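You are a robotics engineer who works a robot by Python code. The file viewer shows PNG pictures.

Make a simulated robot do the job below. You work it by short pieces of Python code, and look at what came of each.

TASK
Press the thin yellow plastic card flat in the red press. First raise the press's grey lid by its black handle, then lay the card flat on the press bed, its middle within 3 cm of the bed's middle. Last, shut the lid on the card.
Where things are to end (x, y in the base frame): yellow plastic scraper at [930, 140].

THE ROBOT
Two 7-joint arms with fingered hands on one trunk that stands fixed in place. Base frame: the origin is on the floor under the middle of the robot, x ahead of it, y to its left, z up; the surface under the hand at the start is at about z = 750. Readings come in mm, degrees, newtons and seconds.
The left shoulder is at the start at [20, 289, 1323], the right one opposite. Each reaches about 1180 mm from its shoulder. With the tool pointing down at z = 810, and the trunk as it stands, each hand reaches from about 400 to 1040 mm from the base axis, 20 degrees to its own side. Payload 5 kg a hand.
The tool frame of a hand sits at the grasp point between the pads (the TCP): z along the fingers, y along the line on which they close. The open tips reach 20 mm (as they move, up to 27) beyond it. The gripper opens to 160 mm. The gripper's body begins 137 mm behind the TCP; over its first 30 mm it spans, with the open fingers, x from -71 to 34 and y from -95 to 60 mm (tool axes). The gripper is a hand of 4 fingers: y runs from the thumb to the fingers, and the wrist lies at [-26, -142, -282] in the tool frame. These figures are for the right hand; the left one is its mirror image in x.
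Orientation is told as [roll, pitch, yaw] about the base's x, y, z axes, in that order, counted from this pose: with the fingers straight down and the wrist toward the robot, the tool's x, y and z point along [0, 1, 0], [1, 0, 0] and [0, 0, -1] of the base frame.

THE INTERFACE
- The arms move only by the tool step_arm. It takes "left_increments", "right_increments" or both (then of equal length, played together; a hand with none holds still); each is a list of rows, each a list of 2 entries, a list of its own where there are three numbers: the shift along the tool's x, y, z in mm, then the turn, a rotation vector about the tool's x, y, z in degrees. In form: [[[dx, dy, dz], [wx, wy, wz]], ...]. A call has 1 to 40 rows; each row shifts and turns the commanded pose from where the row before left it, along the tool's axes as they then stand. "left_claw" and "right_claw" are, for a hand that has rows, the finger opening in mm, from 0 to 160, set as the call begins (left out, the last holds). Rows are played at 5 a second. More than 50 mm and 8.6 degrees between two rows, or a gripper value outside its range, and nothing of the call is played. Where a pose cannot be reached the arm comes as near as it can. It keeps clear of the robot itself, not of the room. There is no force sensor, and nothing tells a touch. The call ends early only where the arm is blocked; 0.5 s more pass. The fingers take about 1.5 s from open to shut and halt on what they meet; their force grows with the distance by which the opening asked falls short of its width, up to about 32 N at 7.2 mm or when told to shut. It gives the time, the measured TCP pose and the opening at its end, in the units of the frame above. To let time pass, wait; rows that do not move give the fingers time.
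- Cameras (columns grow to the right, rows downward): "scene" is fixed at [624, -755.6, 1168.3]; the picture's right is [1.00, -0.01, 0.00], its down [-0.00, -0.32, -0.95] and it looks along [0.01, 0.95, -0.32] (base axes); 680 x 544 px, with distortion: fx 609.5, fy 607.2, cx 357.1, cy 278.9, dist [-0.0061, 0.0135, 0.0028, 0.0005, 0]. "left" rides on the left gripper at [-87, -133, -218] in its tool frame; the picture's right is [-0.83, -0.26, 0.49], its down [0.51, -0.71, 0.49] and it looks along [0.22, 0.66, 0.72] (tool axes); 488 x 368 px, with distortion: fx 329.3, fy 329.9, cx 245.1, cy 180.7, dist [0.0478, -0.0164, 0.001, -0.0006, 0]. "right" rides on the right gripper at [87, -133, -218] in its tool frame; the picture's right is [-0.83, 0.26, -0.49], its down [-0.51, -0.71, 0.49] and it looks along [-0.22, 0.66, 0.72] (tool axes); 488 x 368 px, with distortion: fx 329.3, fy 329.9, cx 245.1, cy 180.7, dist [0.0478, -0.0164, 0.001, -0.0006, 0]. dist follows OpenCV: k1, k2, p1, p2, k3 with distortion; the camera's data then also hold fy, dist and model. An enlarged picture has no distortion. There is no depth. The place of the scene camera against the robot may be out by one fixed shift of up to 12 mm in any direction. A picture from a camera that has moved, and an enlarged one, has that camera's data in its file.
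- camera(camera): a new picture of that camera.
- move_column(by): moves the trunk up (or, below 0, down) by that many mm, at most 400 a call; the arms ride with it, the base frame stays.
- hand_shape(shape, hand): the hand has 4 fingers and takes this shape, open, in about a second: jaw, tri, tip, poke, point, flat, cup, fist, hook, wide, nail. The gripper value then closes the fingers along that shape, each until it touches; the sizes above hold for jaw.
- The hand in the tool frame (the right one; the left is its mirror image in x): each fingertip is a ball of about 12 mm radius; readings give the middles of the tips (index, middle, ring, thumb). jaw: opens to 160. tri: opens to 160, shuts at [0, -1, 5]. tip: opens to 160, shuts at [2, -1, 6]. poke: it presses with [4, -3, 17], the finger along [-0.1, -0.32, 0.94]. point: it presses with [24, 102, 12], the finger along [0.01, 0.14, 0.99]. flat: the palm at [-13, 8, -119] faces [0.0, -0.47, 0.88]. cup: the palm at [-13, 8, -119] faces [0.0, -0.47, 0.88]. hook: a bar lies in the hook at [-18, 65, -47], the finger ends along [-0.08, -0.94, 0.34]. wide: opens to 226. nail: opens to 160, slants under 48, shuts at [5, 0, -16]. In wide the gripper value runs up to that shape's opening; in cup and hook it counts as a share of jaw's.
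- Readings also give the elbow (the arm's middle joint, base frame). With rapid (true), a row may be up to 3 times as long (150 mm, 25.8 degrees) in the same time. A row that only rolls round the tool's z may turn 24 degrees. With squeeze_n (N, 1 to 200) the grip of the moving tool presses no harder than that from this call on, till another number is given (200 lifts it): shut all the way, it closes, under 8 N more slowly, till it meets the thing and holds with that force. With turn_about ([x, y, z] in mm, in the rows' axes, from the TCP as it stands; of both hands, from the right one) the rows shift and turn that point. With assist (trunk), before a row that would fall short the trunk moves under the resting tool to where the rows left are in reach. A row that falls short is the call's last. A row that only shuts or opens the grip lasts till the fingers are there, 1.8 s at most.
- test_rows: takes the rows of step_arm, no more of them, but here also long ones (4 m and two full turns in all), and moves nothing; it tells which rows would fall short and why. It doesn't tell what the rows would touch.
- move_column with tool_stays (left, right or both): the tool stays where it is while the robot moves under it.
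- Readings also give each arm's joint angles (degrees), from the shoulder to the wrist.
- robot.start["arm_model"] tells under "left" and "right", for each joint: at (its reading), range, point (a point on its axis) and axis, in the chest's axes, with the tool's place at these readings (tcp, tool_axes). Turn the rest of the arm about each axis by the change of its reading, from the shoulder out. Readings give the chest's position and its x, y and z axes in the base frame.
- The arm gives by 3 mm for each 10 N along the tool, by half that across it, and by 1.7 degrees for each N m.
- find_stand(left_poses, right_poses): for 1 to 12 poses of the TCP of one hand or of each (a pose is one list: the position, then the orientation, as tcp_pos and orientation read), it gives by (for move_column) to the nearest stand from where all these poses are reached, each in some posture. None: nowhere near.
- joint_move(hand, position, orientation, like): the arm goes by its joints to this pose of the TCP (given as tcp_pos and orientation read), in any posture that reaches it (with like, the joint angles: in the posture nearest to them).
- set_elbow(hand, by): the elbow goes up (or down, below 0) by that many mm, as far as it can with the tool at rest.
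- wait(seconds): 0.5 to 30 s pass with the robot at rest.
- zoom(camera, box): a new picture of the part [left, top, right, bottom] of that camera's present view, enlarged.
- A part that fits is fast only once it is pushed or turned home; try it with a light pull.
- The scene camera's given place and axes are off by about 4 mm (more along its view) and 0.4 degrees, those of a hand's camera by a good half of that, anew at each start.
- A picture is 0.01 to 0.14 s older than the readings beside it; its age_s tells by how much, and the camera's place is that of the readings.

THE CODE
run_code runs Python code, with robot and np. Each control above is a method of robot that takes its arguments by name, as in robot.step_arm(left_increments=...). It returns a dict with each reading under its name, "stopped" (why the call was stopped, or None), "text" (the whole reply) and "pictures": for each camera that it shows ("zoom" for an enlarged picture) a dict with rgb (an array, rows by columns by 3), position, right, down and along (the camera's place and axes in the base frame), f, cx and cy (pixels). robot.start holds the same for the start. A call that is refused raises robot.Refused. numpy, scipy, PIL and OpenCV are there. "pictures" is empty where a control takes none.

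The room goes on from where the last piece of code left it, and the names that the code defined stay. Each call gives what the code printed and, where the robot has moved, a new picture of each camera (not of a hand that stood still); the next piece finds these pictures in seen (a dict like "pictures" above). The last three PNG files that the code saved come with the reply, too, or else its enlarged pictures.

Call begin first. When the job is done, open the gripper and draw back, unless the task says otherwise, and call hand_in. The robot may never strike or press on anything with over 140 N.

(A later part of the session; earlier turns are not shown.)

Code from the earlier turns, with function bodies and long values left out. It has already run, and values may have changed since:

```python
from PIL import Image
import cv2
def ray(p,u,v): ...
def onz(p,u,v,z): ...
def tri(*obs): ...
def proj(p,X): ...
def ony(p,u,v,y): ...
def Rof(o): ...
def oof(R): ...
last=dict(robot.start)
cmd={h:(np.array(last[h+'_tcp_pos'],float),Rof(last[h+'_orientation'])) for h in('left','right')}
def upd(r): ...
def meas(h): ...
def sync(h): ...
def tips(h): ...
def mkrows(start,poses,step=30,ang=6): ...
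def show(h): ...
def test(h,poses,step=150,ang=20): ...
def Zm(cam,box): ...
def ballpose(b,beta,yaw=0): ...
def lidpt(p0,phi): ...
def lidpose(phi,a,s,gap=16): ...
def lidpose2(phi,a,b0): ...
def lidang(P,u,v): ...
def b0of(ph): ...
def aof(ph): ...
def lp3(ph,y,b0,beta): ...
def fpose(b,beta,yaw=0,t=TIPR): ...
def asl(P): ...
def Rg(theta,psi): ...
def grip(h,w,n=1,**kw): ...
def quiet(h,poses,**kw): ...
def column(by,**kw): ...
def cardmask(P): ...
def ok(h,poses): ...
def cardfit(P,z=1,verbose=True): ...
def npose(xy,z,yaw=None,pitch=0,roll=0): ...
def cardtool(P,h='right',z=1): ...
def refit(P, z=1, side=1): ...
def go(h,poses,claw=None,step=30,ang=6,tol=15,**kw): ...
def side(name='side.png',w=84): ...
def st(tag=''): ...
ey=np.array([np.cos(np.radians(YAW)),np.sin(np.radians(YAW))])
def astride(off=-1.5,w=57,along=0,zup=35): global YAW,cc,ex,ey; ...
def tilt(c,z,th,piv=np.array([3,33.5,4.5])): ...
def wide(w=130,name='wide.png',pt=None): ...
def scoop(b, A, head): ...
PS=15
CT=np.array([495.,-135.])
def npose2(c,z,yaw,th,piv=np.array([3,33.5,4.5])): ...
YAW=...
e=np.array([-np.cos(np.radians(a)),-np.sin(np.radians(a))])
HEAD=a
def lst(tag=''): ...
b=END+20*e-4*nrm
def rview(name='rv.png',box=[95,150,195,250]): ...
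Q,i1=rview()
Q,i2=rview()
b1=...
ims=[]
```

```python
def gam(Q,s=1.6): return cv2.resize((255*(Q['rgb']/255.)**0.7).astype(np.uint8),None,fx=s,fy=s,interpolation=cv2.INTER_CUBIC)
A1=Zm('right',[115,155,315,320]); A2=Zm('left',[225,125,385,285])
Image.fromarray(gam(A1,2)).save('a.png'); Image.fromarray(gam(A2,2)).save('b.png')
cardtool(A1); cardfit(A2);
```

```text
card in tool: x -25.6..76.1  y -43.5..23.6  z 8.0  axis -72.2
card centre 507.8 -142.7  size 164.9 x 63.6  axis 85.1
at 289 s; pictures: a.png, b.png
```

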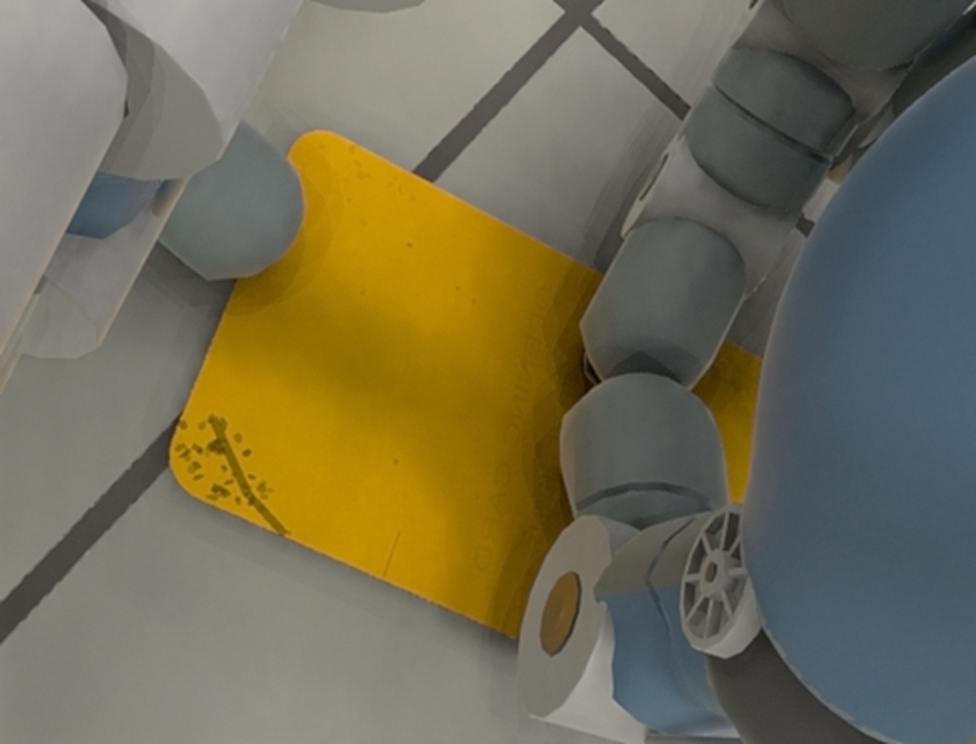

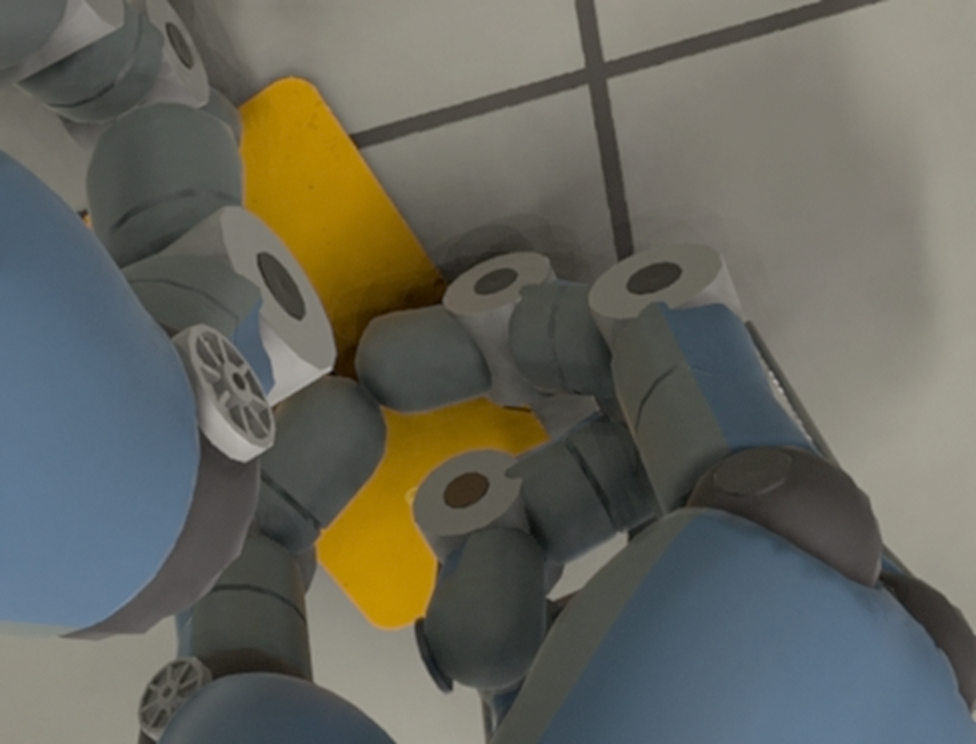

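```python
quiet('right',[npose2(CT,25,PS,0)],step=5,ang=2); st()
A1=Zm('right',[95,175,255,300]); i1=gam(A1); c1=cardfit(A1)
quiet('left',[scoop([*b1,23],28,HEAD)],step=1.5); lst()
A2=Zm('right',[95,175,255,300]); i2=gam(A2); c2_=cardfit(A2)
Image.fromarray(np.hstack([i1,i2])).save('a.png')
```

```text
z 27.5 dTCP [-1.7  0.   2.5] [0.4, -0.1, 14.9] [8.1, 8.0, -15.2] [3.0, -12.6, -18.0] ring -102.6 open 0.0
card centre 482.3 -103.6  size 77.8 x 68.8  axis -72.6
 L tip [471.5 -59.8  20.8] dTCP [ 0.7  0.2 -1.4] [-0.5, 69.9, 107.4] [-23.4, 100.4, 0.4]
card centre 481.0 -104.7  size 76.6 x 68.0  axis -71.9
at 292 s; pictures: scene, right, left, a.png
```

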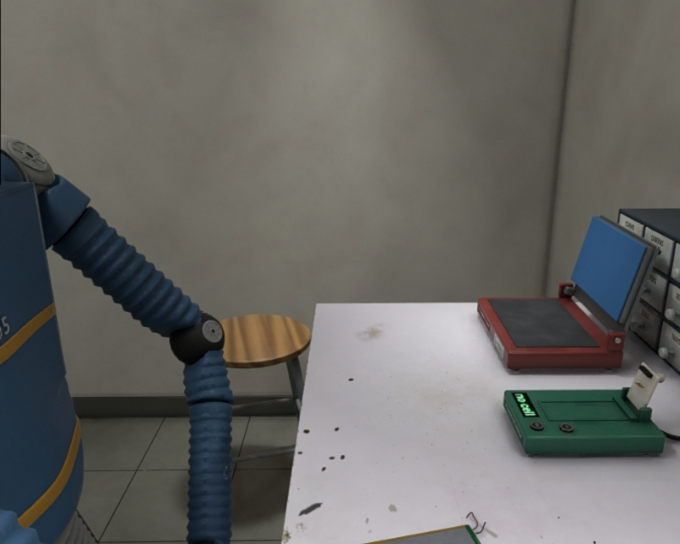

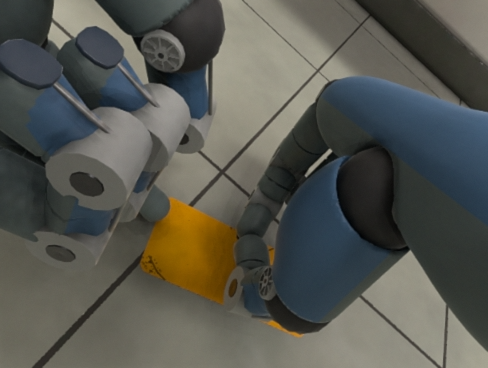

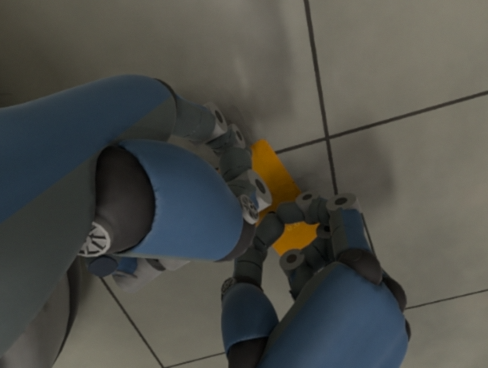

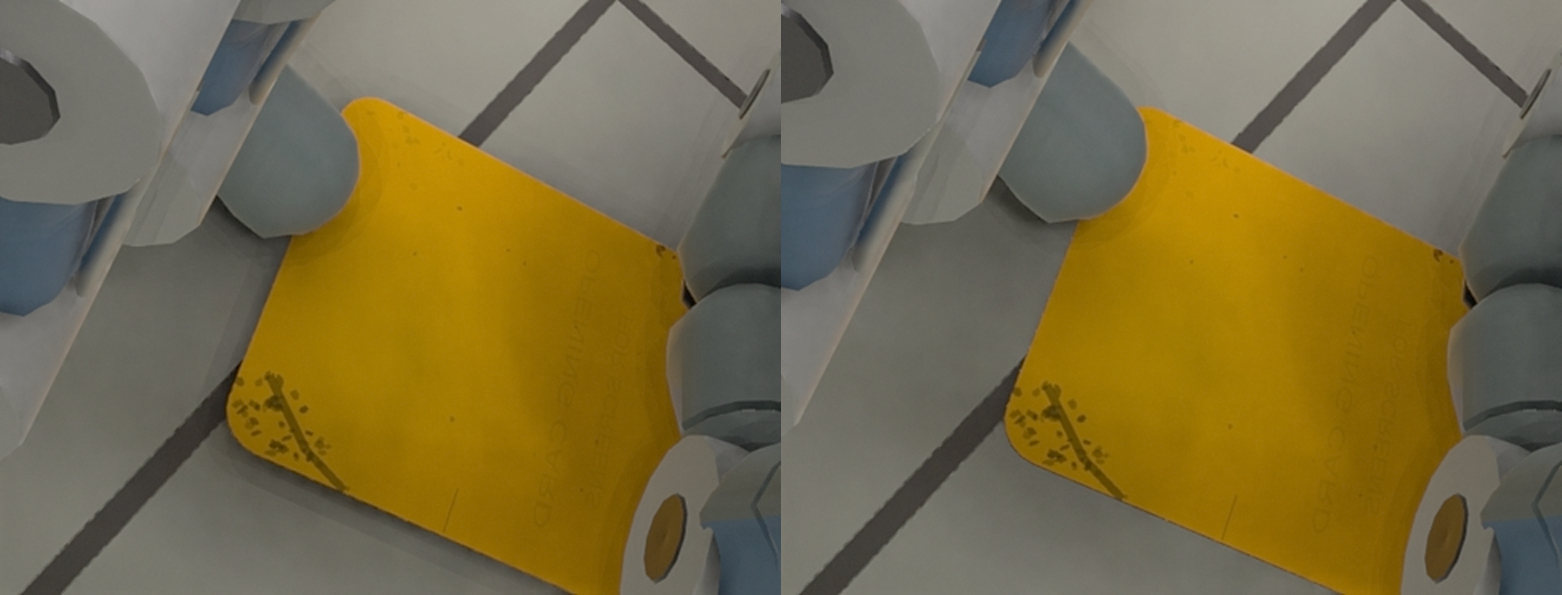

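```python
quiet('left',[scoop([*(b1+45*e),25],28,HEAD)],step=8)
def pinch(c,sq=6):
    quiet('right',[npose(c,5)],step=4); st('down')
    quiet('right',[npose(c,-1.5)],step=3)
    import io,contextlib
    with contextlib.redirect_stdout(io.StringIO()):
        grip('right',53,n=4,squeeze_n=15); grip('right',49,n=3); grip('right',0,n=3,squeeze_n=sq)
    st('pinched'); quiet('right',[npose(c,1.5)],step=2); st('eased')
c2=astride(off=-2.5)
```

```text
t 296.0 open 69.4 [[-0.1, 45.6, 2.7], [-15.5, -4.9, -74.2], [-44.4, -10.7, -86.9], [-0.7, -48.3, 2.3]] pos [496.2, -137.6, 35.2] None
t 296.9 open 57.4 [[1.9, 41.1, -6.9], [-15.5, -4.9, -74.2], [-44.4, -10.7, -86.9], [2.2, -41.9, -8.4]] pos [496.2, -137.7, 35.2] None
refit [ 495.8 -143.7] axis -71.9 width 68.5 seen 128
card in tool: x -44.0..80.3  y -33.8..33.1  z 15.1  axis -71.7
at 299 s; pictures: scene, right, left, 724_zoom.png, 727_zoom.png
```

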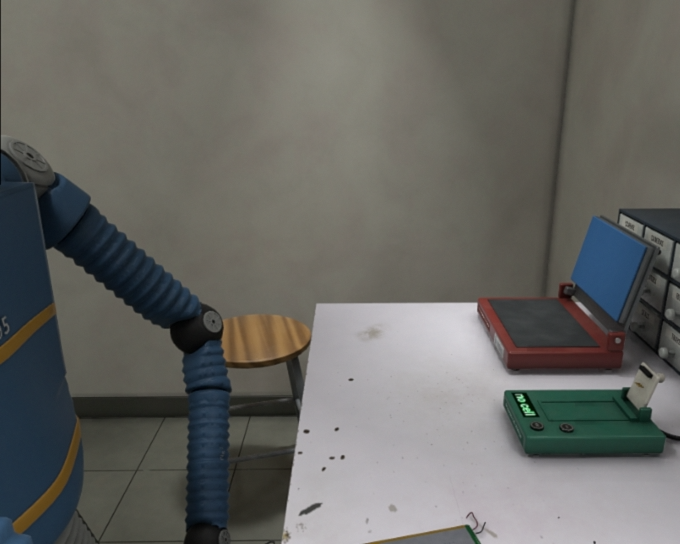

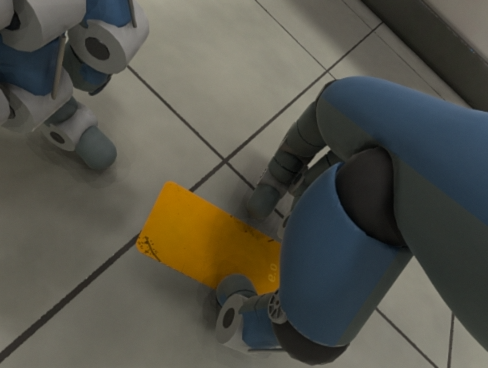

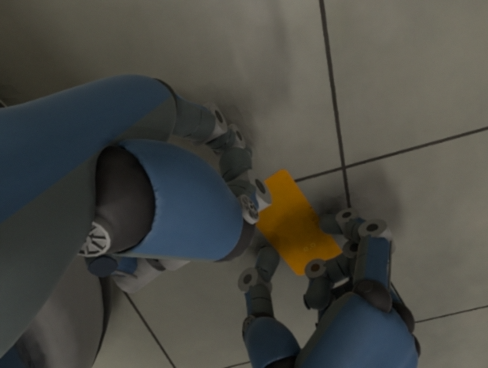

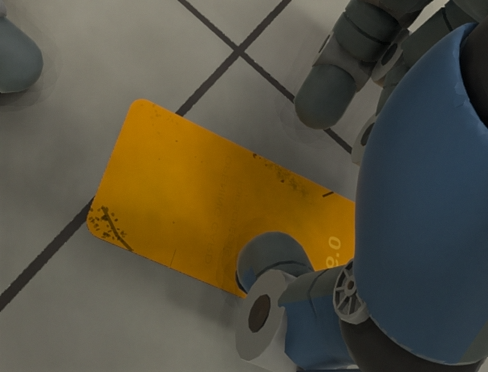

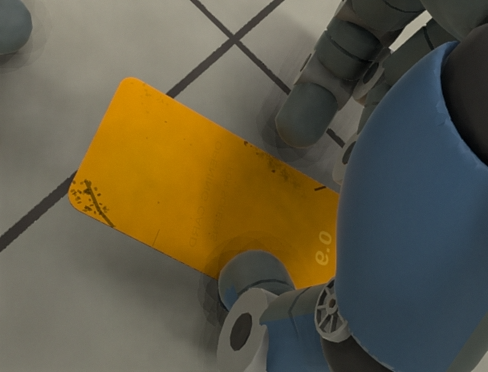

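```python
c2=c2-1.0*ey
pinch(c2)
PT=np.array([3,-34,4.5]); ims=[]
for th in (-3,-7):
    r=quiet('right',[npose2(c2,1.5,YAW,th,PT)],step=2,ang=1); st(th)
    ims.append(gam(Zm('right',[125,160,305,310])))
    if last['right_opening']<50 or r['stopped']: break
Image.fromarray(np.hstack(ims)).save('a.png')
```

```text
down z 7.6 dTCP [0.5 0.  2.6] [0.3, -0.1, 18.0] [1.9, 41.1, -6.9] [0.1, -41.5, -9.3] ring -86.9 open 57.2
pinched z 5.5 dTCP [2.9 2.5 7. ] [0.2, -0.5, 17.8] [3.6, 38.5, -10.0] [2.8, -40.9, -11.8] ring -98.0 open 53.9
eased z 5.7 dTCP [2.7 2.5 4.2] [0.2, -0.5, 17.8] [2.8, 39.3, -10.1] [2.8, -40.9, -11.8] ring -97.6 open 54.0
-3 z 4.0 dTCP [-0.5  1.7  0.7] [0.4, -3.1, 18.1] [3.0, 33.8, -11.4] [2.0, -36.7, -14.0] ring -101.3 open 51.3
-7 z 5.2 dTCP [-0.3  0.7 -0.4] [0.3, -7.0, 18.2] [6.4, 12.8, -15.5] [2.9, -18.0, -17.6] ring -87.4 open 3.6
at 308 s; pictures: scene, right, a.png
```

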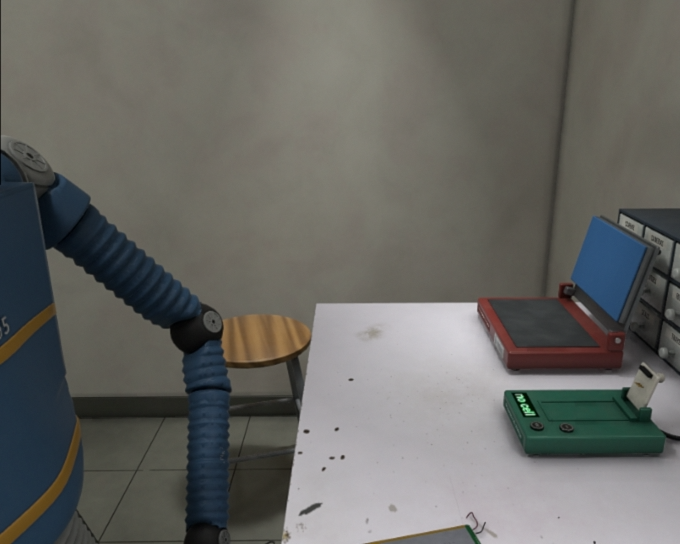

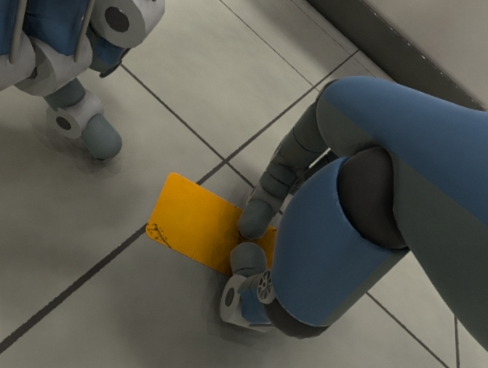

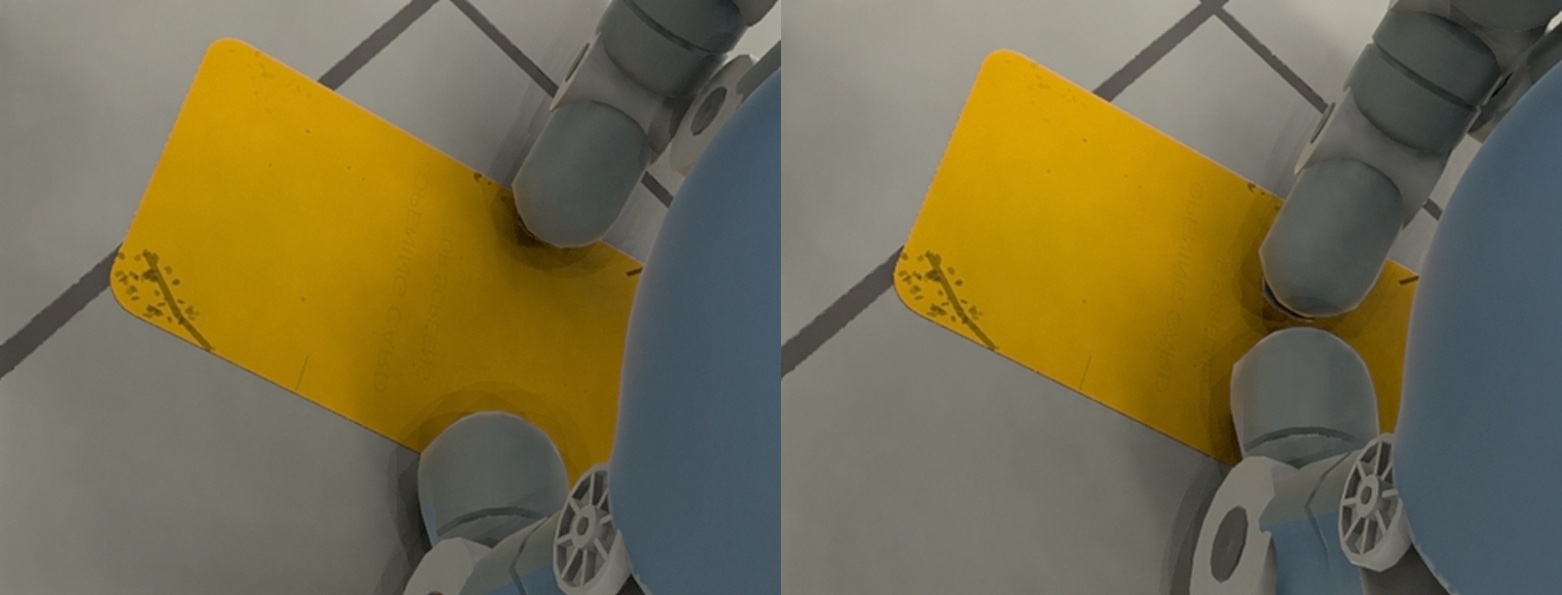

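```python
c2=astride(off=-3.3,along=-7)
pinch(c2)
Fz=Zm('right',[110,140,330,340]); cc,a=refit(Fz); cardtool(Fz)
e=np.array([-np.cos(np.radians(a)),-np.sin(np.radians(a))]); nrm=np.array([e[1],-e[0]]); END=cc+78*e; HEAD=a
b=END+17*e-6*nrm
quiet('left',[scoop([*b,22],28,HEAD)],step=6); lst()
quiet('left',[scoop([*b,15],28,HEAD)],step=2); lst()
r=quiet('right',[npose2(c2,1.5,YAW,7)],step=2,ang=1); st(7)
Q,i1=rview()
```

```text
t 310.6 open 69.6 [[-0.1, 47.1, 3.9], [-15.8, -4.6, -74.0], [-44.9, -11.2, -87.4], [0.5, -48.0, 2.1]] pos [492.3, -148.4, 35.4] None
t 311.4 open 57.9 [[2.1, 41.0, -6.9], [-15.4, -6.0, -74.3], [-44.9, -11.2, -87.4], [1.9, -42.1, -8.1]] pos [492.4, -148.5, 35.5] None
refit [ 501.2 -140.6] axis -70.2 width 68.4 seen 136
card in tool: x -41.9..87.6  y -31.5..35.2  z 15.6  axis -70.1
down z 7.7 dTCP [0.8 0.3 2.7] [0.3, -0.1, 19.6] [2.2, 40.2, -7.0] [2.1, -42.7, -8.7] ring -87.4 open 57.0
pinched z 5.3 dTCP [3.  0.9 6.8] [0.4, -0.6, 19.4] [2.3, 38.6, -9.1] [2.4, -40.7, -10.7] ring -98.5 open 54.0
eased z 4.1 dTCP [ 1.5 -0.1  2.6] [0.4, -0.7, 19.4] [2.3, 38.6, -9.1] [1.7, -39.2, -10.3] ring -99.6 open 54.1
refit [ 502.6 -139.8] axis -69.1 width 68.2 seen 120
card in tool: x -30.4..90.4  y -31.4..35.5  z 3.3  axis -69.1
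 L tip [463.2 -54.1  19.7] dTCP [-0.7 -0.8 -1.3] [0.5, 70.1, 111.1] [-23.4, 100.4, 0.4]
 L tip [464.2 -54.5  13.1] dTCP [ 0.1 -1.1 -0.9] [0.2, 70.2, 110.9] [-23.4, 100.4, 0.4]
7 z 8.8 dTCP [3.  0.3 3.3] [0.4, 6.3, 19.7] [3.7, 38.0, -9.6] [2.9, -40.1, -12.5] ring -99.6 open 54.5
at 325 s; pictures: scene, right, left, rv.png
```

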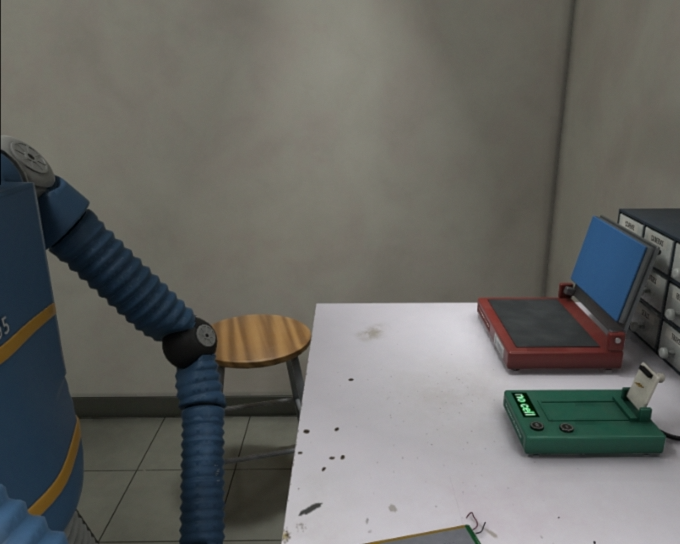

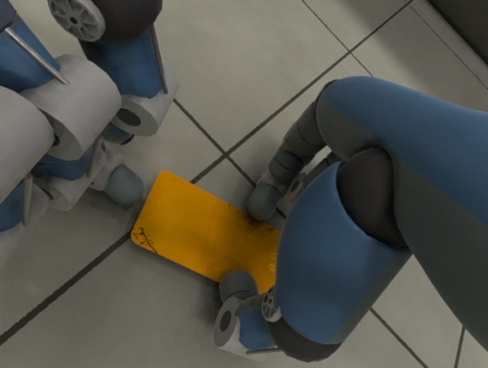

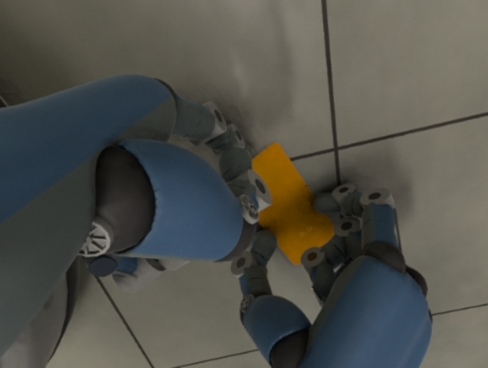

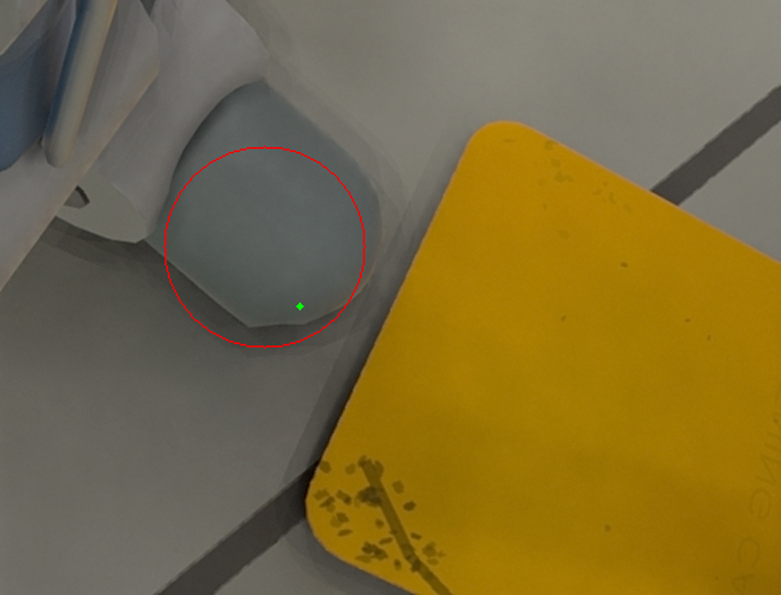

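```python
ims=[]
for adv in (7,10):
    r=quiet('right',[npose2(c2+adv*e,1.5,YAW,7)],step=1.2,ang=1); st(adv); lst()
    ims.append(rview()[1])
    if last['right_opening']<50: break
Image.fromarray(np.hstack(ims)).save('rv.png')
```

```text
7 z 7.7 dTCP [ 2.8 -1.3  2.2] [0.2, 6.2, 19.6] [3.7, 38.0, -9.6] [2.9, -40.1, -12.5] ring -99.6 open 54.0
 L tip [463.7 -54.3  13.3] dTCP [ 0.  -1.3 -0.8] [0.4, 69.9, 111.2] [-23.4, 100.4, 0.4]
10 z 8.5 dTCP [ 2.6 -1.5  3. ] [0.2, 6.2, 19.6] [3.7, 38.0, -9.6] [1.8, -40.8, -12.0] ring -99.6 open 53.5
 L tip [464.1 -54.5  13.4] dTCP [ 0.1 -1.4 -0.7] [0.2, 70.0, 110.9] [-23.4, 100.4, 0.4]
at 328 s; pictures: scene, right, rv.png
```

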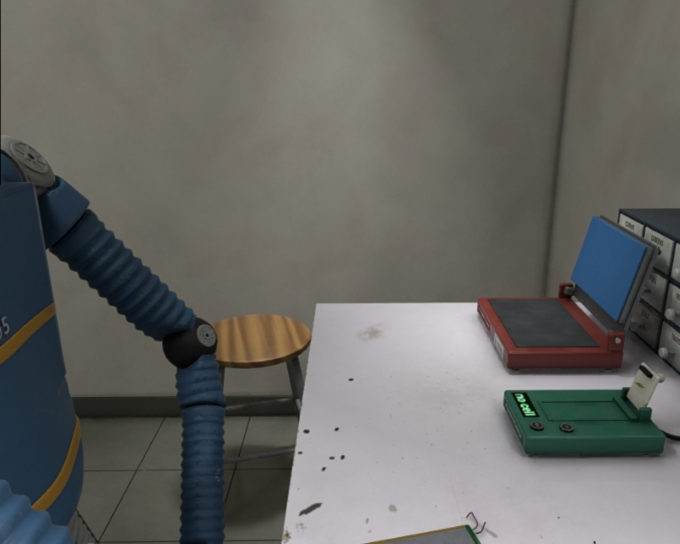

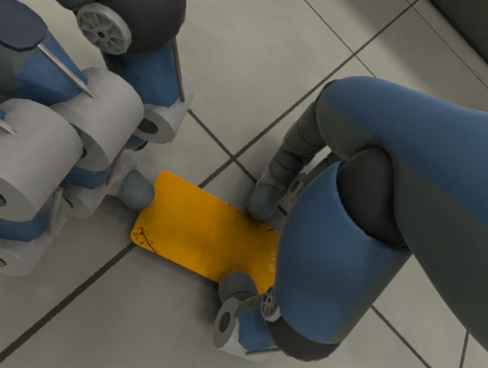

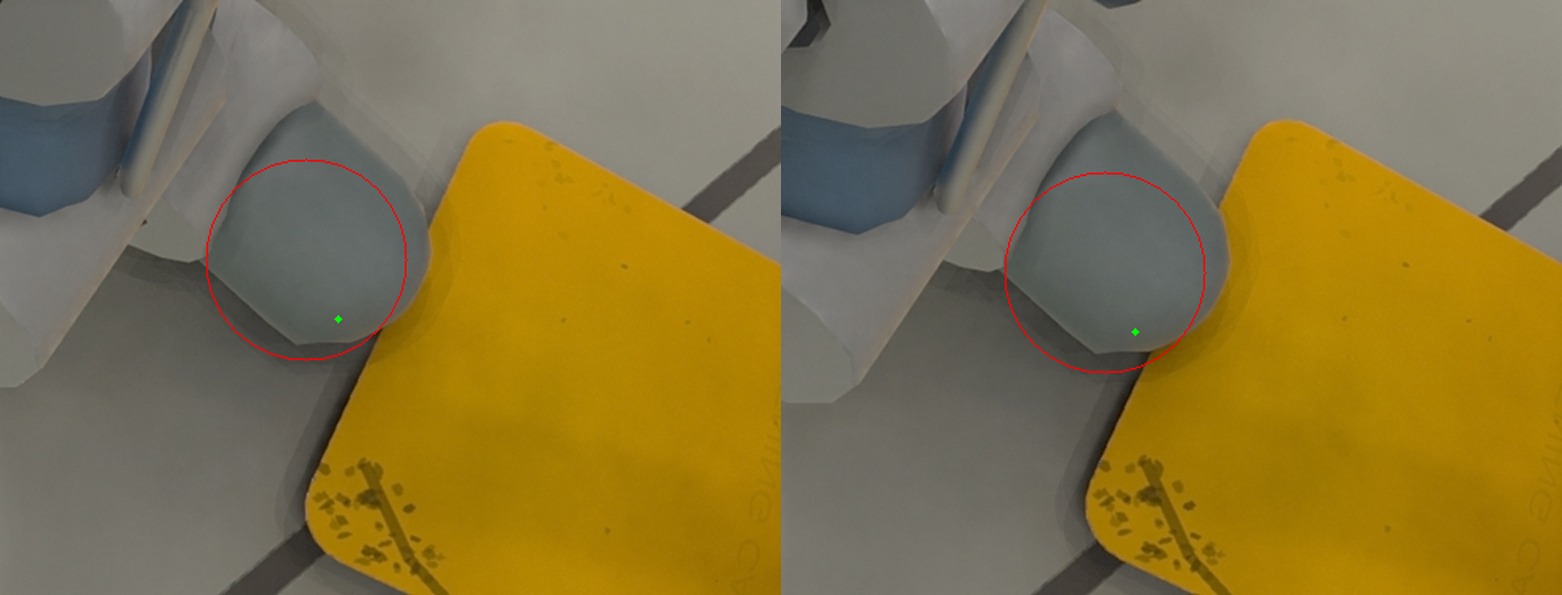

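```python
ims=[]
for adv in (12,13.7):
    r=quiet('right',[npose2(c2+adv*e,1.5,YAW,7)],step=0.8,ang=1); st(adv); lst()
    ims.append(rview()[1])
    if last['right_opening']<52.5: break
Image.fromarray(np.hstack(ims)).save('rv.png')
```

```text
12 z 8.8 dTCP [ 3.8 -2.2  3.3] [0.1, 6.1, 19.6] [3.7, 38.0, -9.6] [1.8, -40.8, -12.0] ring -99.6 open 53.5
 L tip [463.7 -53.8  13.7] dTCP [-0.1 -0.8 -0.4] [0.4, 69.9, 111.1] [-23.4, 100.4, 0.4]
13.7 z 7.4 dTCP [0.4 1.3 1.9] [0.3, 6.5, 19.7] [3.0, 35.6, -10.3] [2.8, -36.0, -13.6] ring -99.6 open 53.1
 L tip [463.4 -53.7  14.4] dTCP [ 0.2 -0.6 -0.7] [0.2, 69.7, 110.9] [-22.7, 99.6, 0.3]
at 330 s; pictures: scene, right, left, rv.png
```

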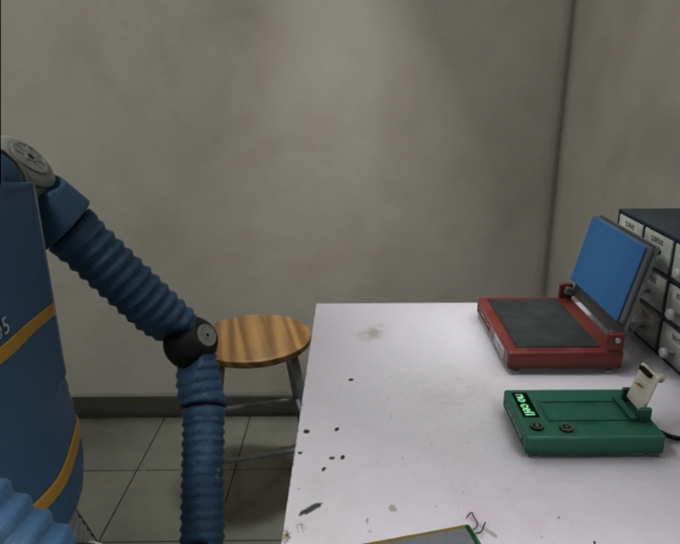

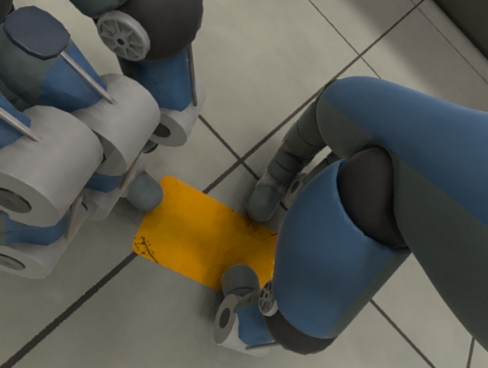

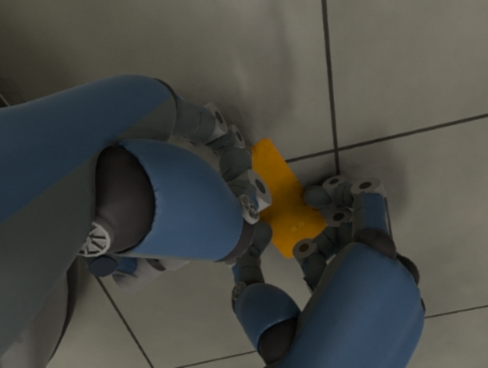

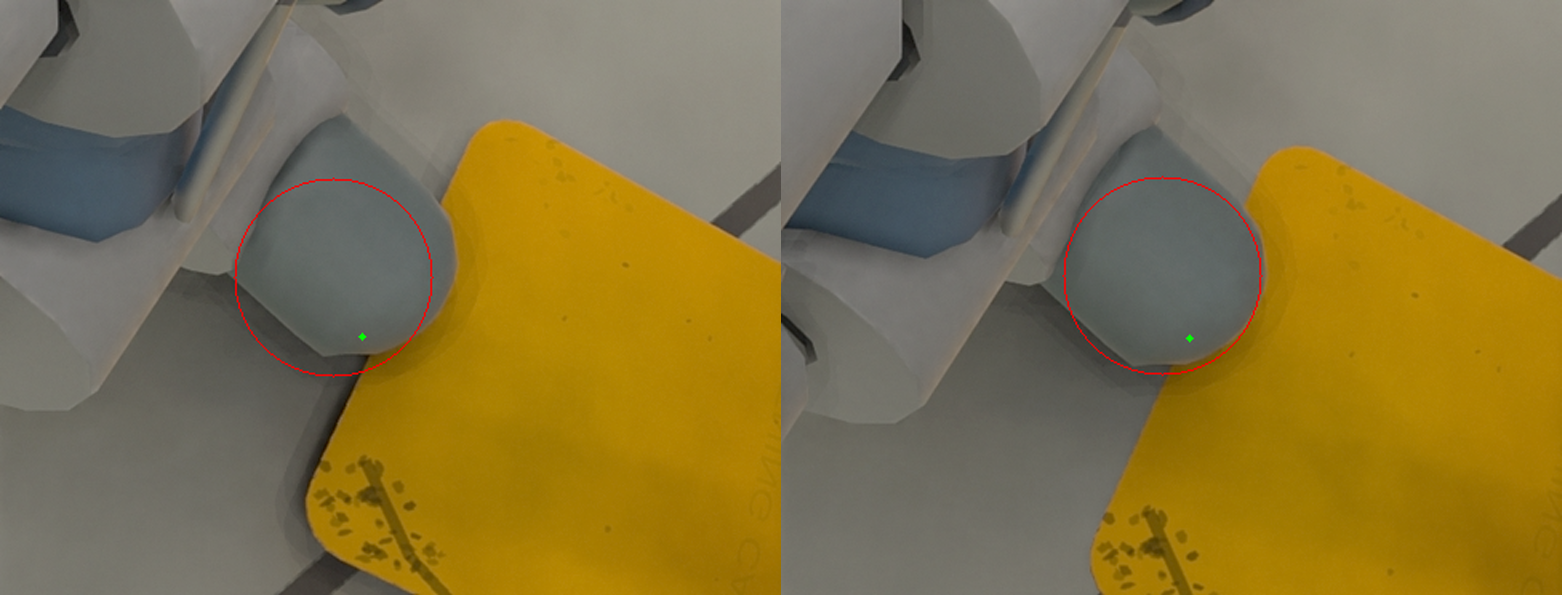

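```python
def segd(p,a,b):
    t=np.clip((p-a)@(b-a)/((b-a)@(b-a)),0,1); return np.linalg.norm(p-a-t*(b-a))
def clear(Pr,Pl):
    cam=Pr[0]+Pr[1]@np.array([87,-133,-218.]); L=lambda v:Pl[0]+Pl[1]@np.array(v,float)
    segs={'palm':(L([26,-142,-282]),L([15,46,-117]),48),'ring':(L([45,30,-45]),L([45,-30,-70]),16),'thumb':(L([-29,48,-42]),L([-20,-40,-110]),20)}
    return {k:round(segd(cam,a_,b_)-r_-20) for k,(a_,b_,r_) in segs.items()}
print('now',clear(meas('right'),meas('left')))
for s in (10,20,30,45):
    print(s,clear(npose2(c2+(13.7+s)*e,1.5,YAW,0),meas('left')),clear(npose2(c2+(13.7+s)*e,1.5,YAW,7),meas('left')))
quiet('left',[scoop([*(b+25*e),22],28,HEAD)],step=6)
c2=astride(off=-3.0,along=15)
```

```text
now {'palm': 80, 'ring': 54, 'thumb': 88}
10 {'palm': 80, 'ring': 51, 'thumb': 101} {'palm': 71, 'ring': 50, 'thumb': 83}
20 {'palm': 73, 'ring': 50, 'thumb': 98} {'palm': 63, 'ring': 49, 'thumb': 79}
30 {'palm': 66, 'ring': 51, 'thumb': 96} {'palm': 54, 'ring': 49, 'thumb': 77}
45 {'palm': 55, 'ring': 53, 'thumb': 94} {'palm': 42, 'ring': 52, 'thumb': 74}
t 336.5 open 69.5 [[-0.1, 46.3, 2.7], [-16.2, -4.5, -73.7], [-45.4, -10.9, -87.3], [1.2, -47.2, 2.0]] pos [497.0, -135.0, 35.3] None
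t 337.4 open 57.4 [[2.4, 40.8, -6.9], [-16.2, -4.5, -73.7], [-45.4, -10.9, -87.3], [2.1, -42.2, -9.3]] pos [497.0, -135.1, 35.3] None
refit [ 492.9 -132.5] axis -68.8 width 68.3 seen 136
card in tool: x -40.9..67.0  y -30.2..37.0  z 14.8  axis -67.4
at 340 s; pictures: scene, right, left, 793_zoom.png, 796_zoom.png
```

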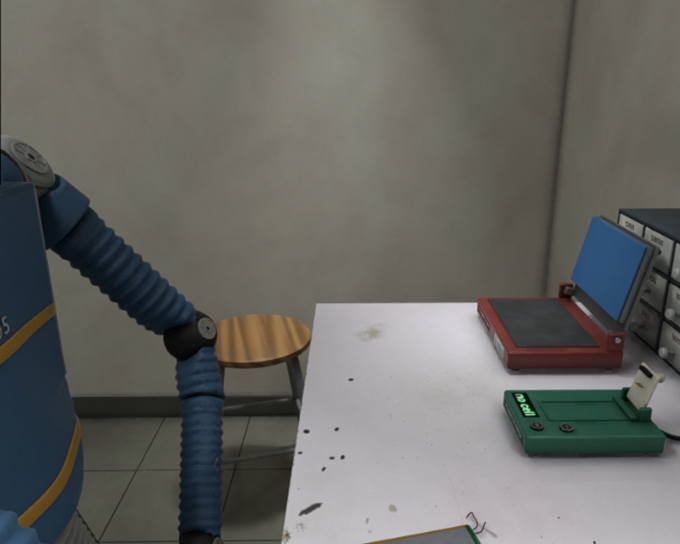

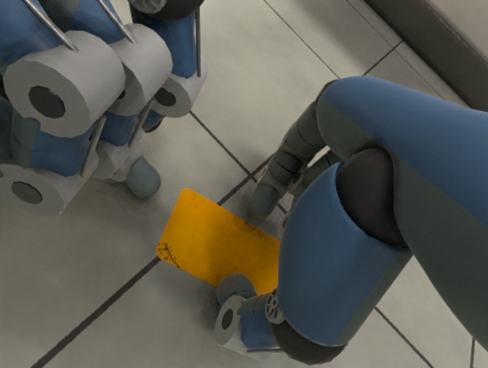

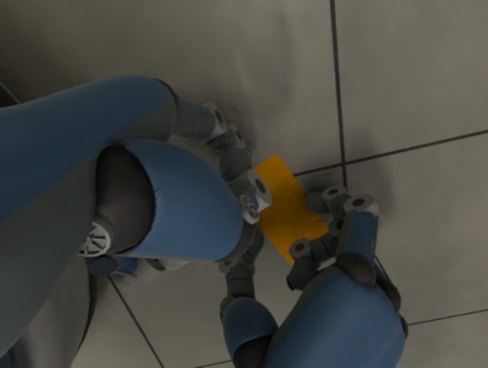

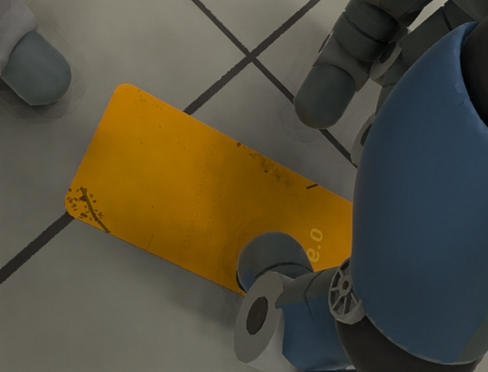

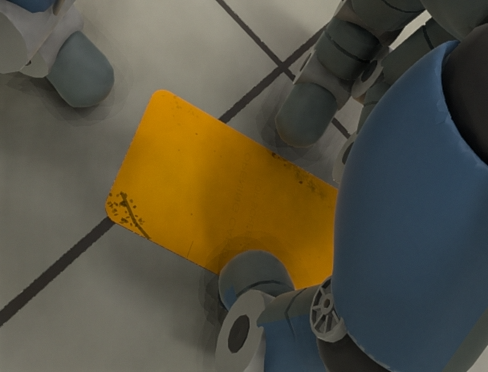

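```python
def cardtool(P,h='right',z=1):
    cc_,w_,h_,a_,pts=cardfit(P,z,False); p,R=meas(h)
    q=(np.c_[pts,np.full(len(pts),z)]-p)@R
    sel=q[(np.abs(q[:,0]-35)<15)]
    y0,y1=np.median(sel[sel[:,1]<0,1]),np.median(sel[sel[:,1]>0,1])
    print('card in tool: x %.1f..%.1f  y %.1f..%.1f  z %.1f  axis %.1f'%(q[:,0].min(),q[:,0].max(),y0,y1,q[:,2].mean(),a_)); return (y0+y1)/2,q[:,0].max()
def centre(c,z=14,want=1.0,zc=1):
    for i in range(3):
        quiet('right',[npose(c,z)],step=6)
        m,xm=cardtool(Zm('right',[110,140,330,340]),z=zc)
        if abs(m-want)<0.9: break
        c=c+0.8*(m-want)*ey
    return c
c2=centre(c2-20*ex+2*ey)
pinch(c2)
Fz=Zm('right',[110,140,330,340]); cc,a=refit(Fz); cardtool(Fz)
e=np.array([-np.cos(np.radians(a)),-np.sin(np.radians(a))]); nrm=np.array([e[1],-e[0]]); END=cc+78*e; HEAD=a
b=END+15*e-6*nrm
quiet('left',[scoop([*b,22],28,HEAD)],step=6); lst()
for z in (15,13.5,12.5):
    quiet('left',[scoop([*b,z],28,HEAD)],step=2); lst(z)
r=quiet('right',[npose2(c2,1.5,YAW,7.5)],step=2,ang=1); st(7.5)
Q,i1=rview()
```

```text
card in tool: x -41.7..84.7  y -31.8..35.4  z 13.4  axis -68.7
down z 6.6 dTCP [-0.2 -0.5  1.6] [0.2, -0.2, 21.2] [2.4, 40.8, -6.9] [2.1, -42.2, -9.3] ring -87.3 open 57.0
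pinched z 5.7 dTCP [2.7 0.9 7.2] [0.1, -0.6, 20.9] [2.8, 38.8, -9.0] [1.9, -40.3, -11.8] ring -98.0 open 54.0
eased z 4.6 dTCP [2.8 0.8 3.1] [0.3, -0.7, 20.9] [3.1, 39.2, -9.0] [1.9, -39.6, -11.3] ring -98.7 open 54.2
refit [ 498.4 -131.4] axis -66.8 width 68.3 seen 117
card in tool: x -31.8..87.1  y -31.5..35.4  z 3.8  axis -66.8
 L tip [456.2 -47.3  20.3] dTCP [-0.7 -0.4 -1.8] [-0.2, 70.0, 113.0] [-23.5, 99.9, -0.9]
15 L tip [456.1 -49.8  13.8] dTCP [-1.6 -1.9 -1.6] [-0.2, 70.0, 113.0] [-23.8, 99.2, 0.1]
13.5 L tip [457.4 -48.3  13.3] dTCP [-0.3 -0.8 -0.7] [-0.5, 69.8, 112.7] [-23.8, 99.2, 0.1]
12.5 L tip [458.1 -48.8  14.3] dTCP [-0.3 -0.8  0.1] [-0.6, 69.6, 112.6] [-24.2, 97.9, 0.7]
7.5 z 8.2 dTCP [2.9 1.5 2.4] [0.3, 6.8, 21.1] [2.8, 37.5, -8.6] [2.7, -39.4, -11.0] ring -98.7 open 54.2
at 353 s; pictures: scene, right, left, rv.png
```

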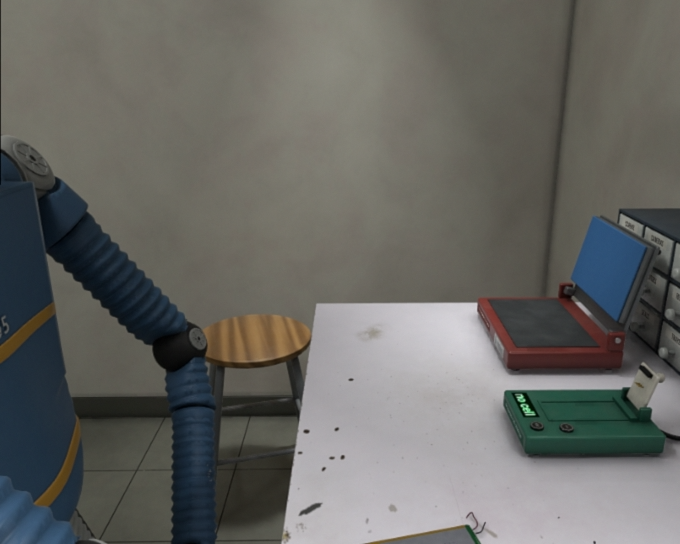

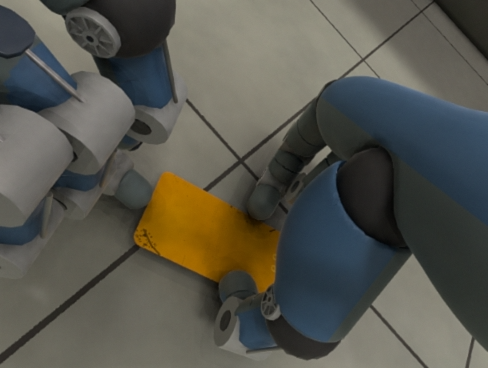

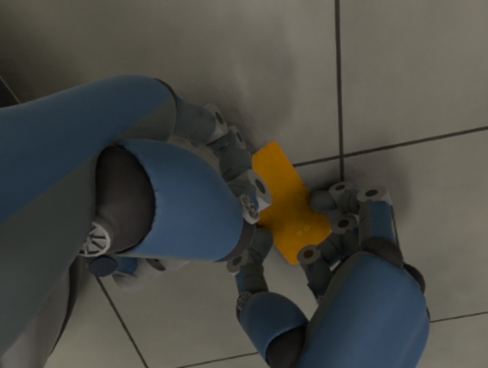

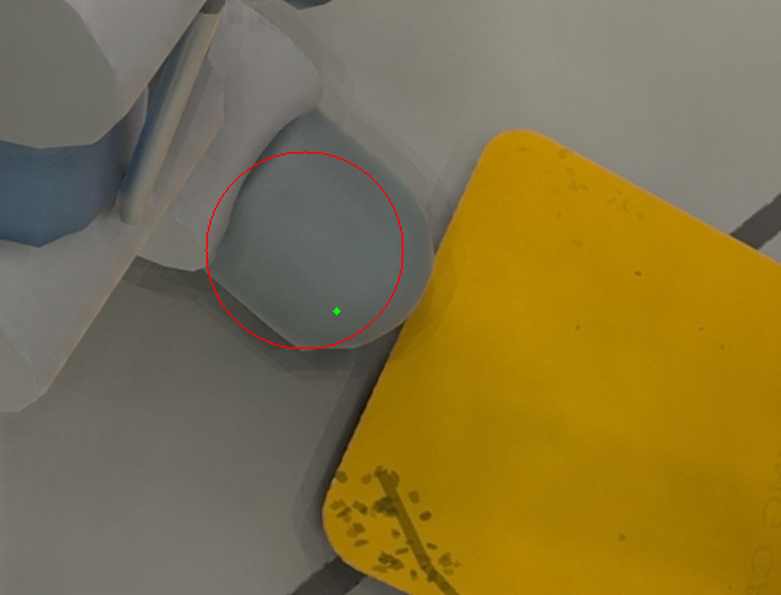

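```python
def overlap():
    Q=Zm('right',[95,150,195,250]); m=cardmask(Q); cs,_=cv2.findContours(m,cv2.RETR_EXTERNAL,cv2.CHAIN_APPROX_NONE)
    c=max(cs,key=cv2.contourArea); hull=cv2.convexHull(c,returnPoints=False); D=cv2.convexityDefects(c,hull)
    d=D[:,0,:]; d=d[np.argmax(d[:,3])]; s=Q['f']/((tips('left')[0]-Q['position'])@Q['along'])
    top=c[:,0,:][np.argmin(c[:,0,1])]
    return d[3]/256/s,top,gam(Q)
grip('right',49,n=2,squeeze_n=6)
adv=0; log=[]
for adv in (3,4.5,5.5,6.5,7.5):
    r=quiet('right',[npose2(c2+adv*e,1.5,YAW,7.5)],step=0.8,ang=1)
    o,top,im=overlap(); print(adv,'overlap %.1f'%o,top,'open',last['right_opening'],'thumb',last['right_fingertips'][3],'lag %.1f'%((cmd['right'][0]-meas('right')[0])[:2]@e))
    if last['right_fingertips'][3][1]>-38 or o>5.0: break
Image.fromarray(im).save('rv.png')
```

```text
t 353.2 open 54.2 [[2.8, 37.5, -8.6], [-15.0, -5.3, -87.3], [-45.6, -7.2, -98.7], [2.7, -39.4, -11.0]] pos [498.5, -138.0, 8.2] None
3 overlap 0.7 [321  82] open 54.2 thumb [2.7, -39.4, -11.0] lag 2.6
4.5 overlap 1.7 [316  83] open 54.2 thumb [2.7, -39.4, -11.0] lag 2.3
5.5 overlap 3.8 [322  82] open 54.2 thumb [2.7, -39.4, -11.0] lag 3.1
6.5 overlap 4.1 [316  83] open 54.2 thumb [2.7, -39.4, -11.0] lag 1.4
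7.5 overlap 5.0 [317  83] open 54.2 thumb [2.7, -39.4, -11.0] lag 2.2
at 356 s; pictures: scene, right, rv.png
```

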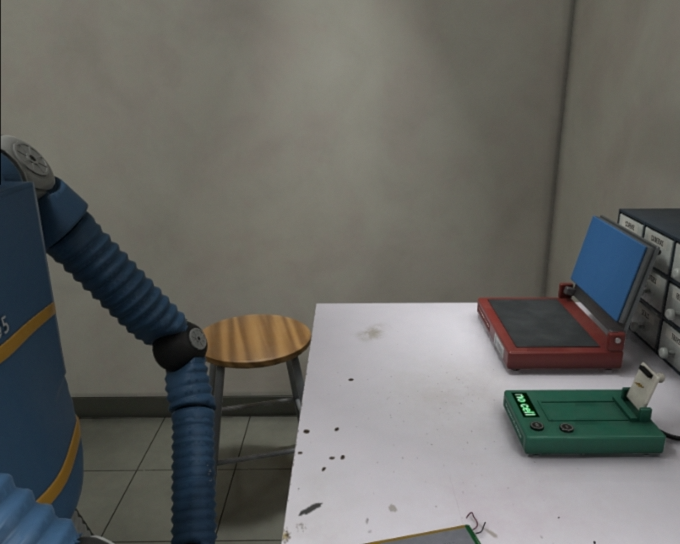

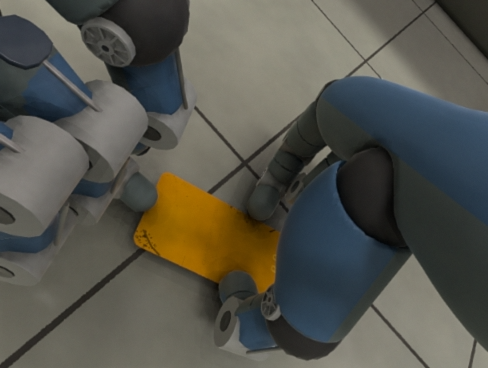

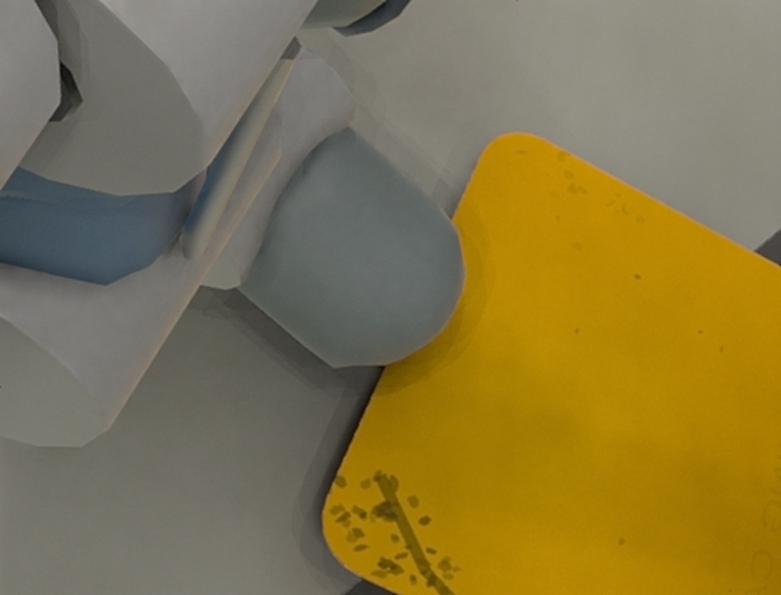

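```python
prev=5.0; stall=0
for k in range(4):
    adv+=0.7
    r=quiet('right',[npose2(c2+adv*e,1.5,YAW,7.5)],step=0.8,ang=1)
    o,top,im=overlap(); print('%.1f'%adv,'overlap %.1f'%o,top,'open',last['right_opening'],'thumb',last['right_fingertips'][3],'lag %.1f'%((cmd['right'][0]-meas('right')[0])[:2]@e))
    stall=stall+1 if o<prev+0.25 else 0; prev=o
    if last['right_fingertips'][3][1]>-38 or o>7.0 or stall>=2: break
Image.fromarray(im).save('rv.png')
```

```text
8.2 overlap 5.3 [319  83] open 54.2 thumb [2.7, -39.4, -11.0] lag 2.6
8.9 overlap 5.8 [321  84] open 54.1 thumb [0.6, -39.7, -11.4] lag 3.7
9.6 overlap 6.0 [332  97] open 53.8 thumb [2.6, -37.0, -12.7] lag 1.9
at 358 s; pictures: scene, right, left, rv.png
```

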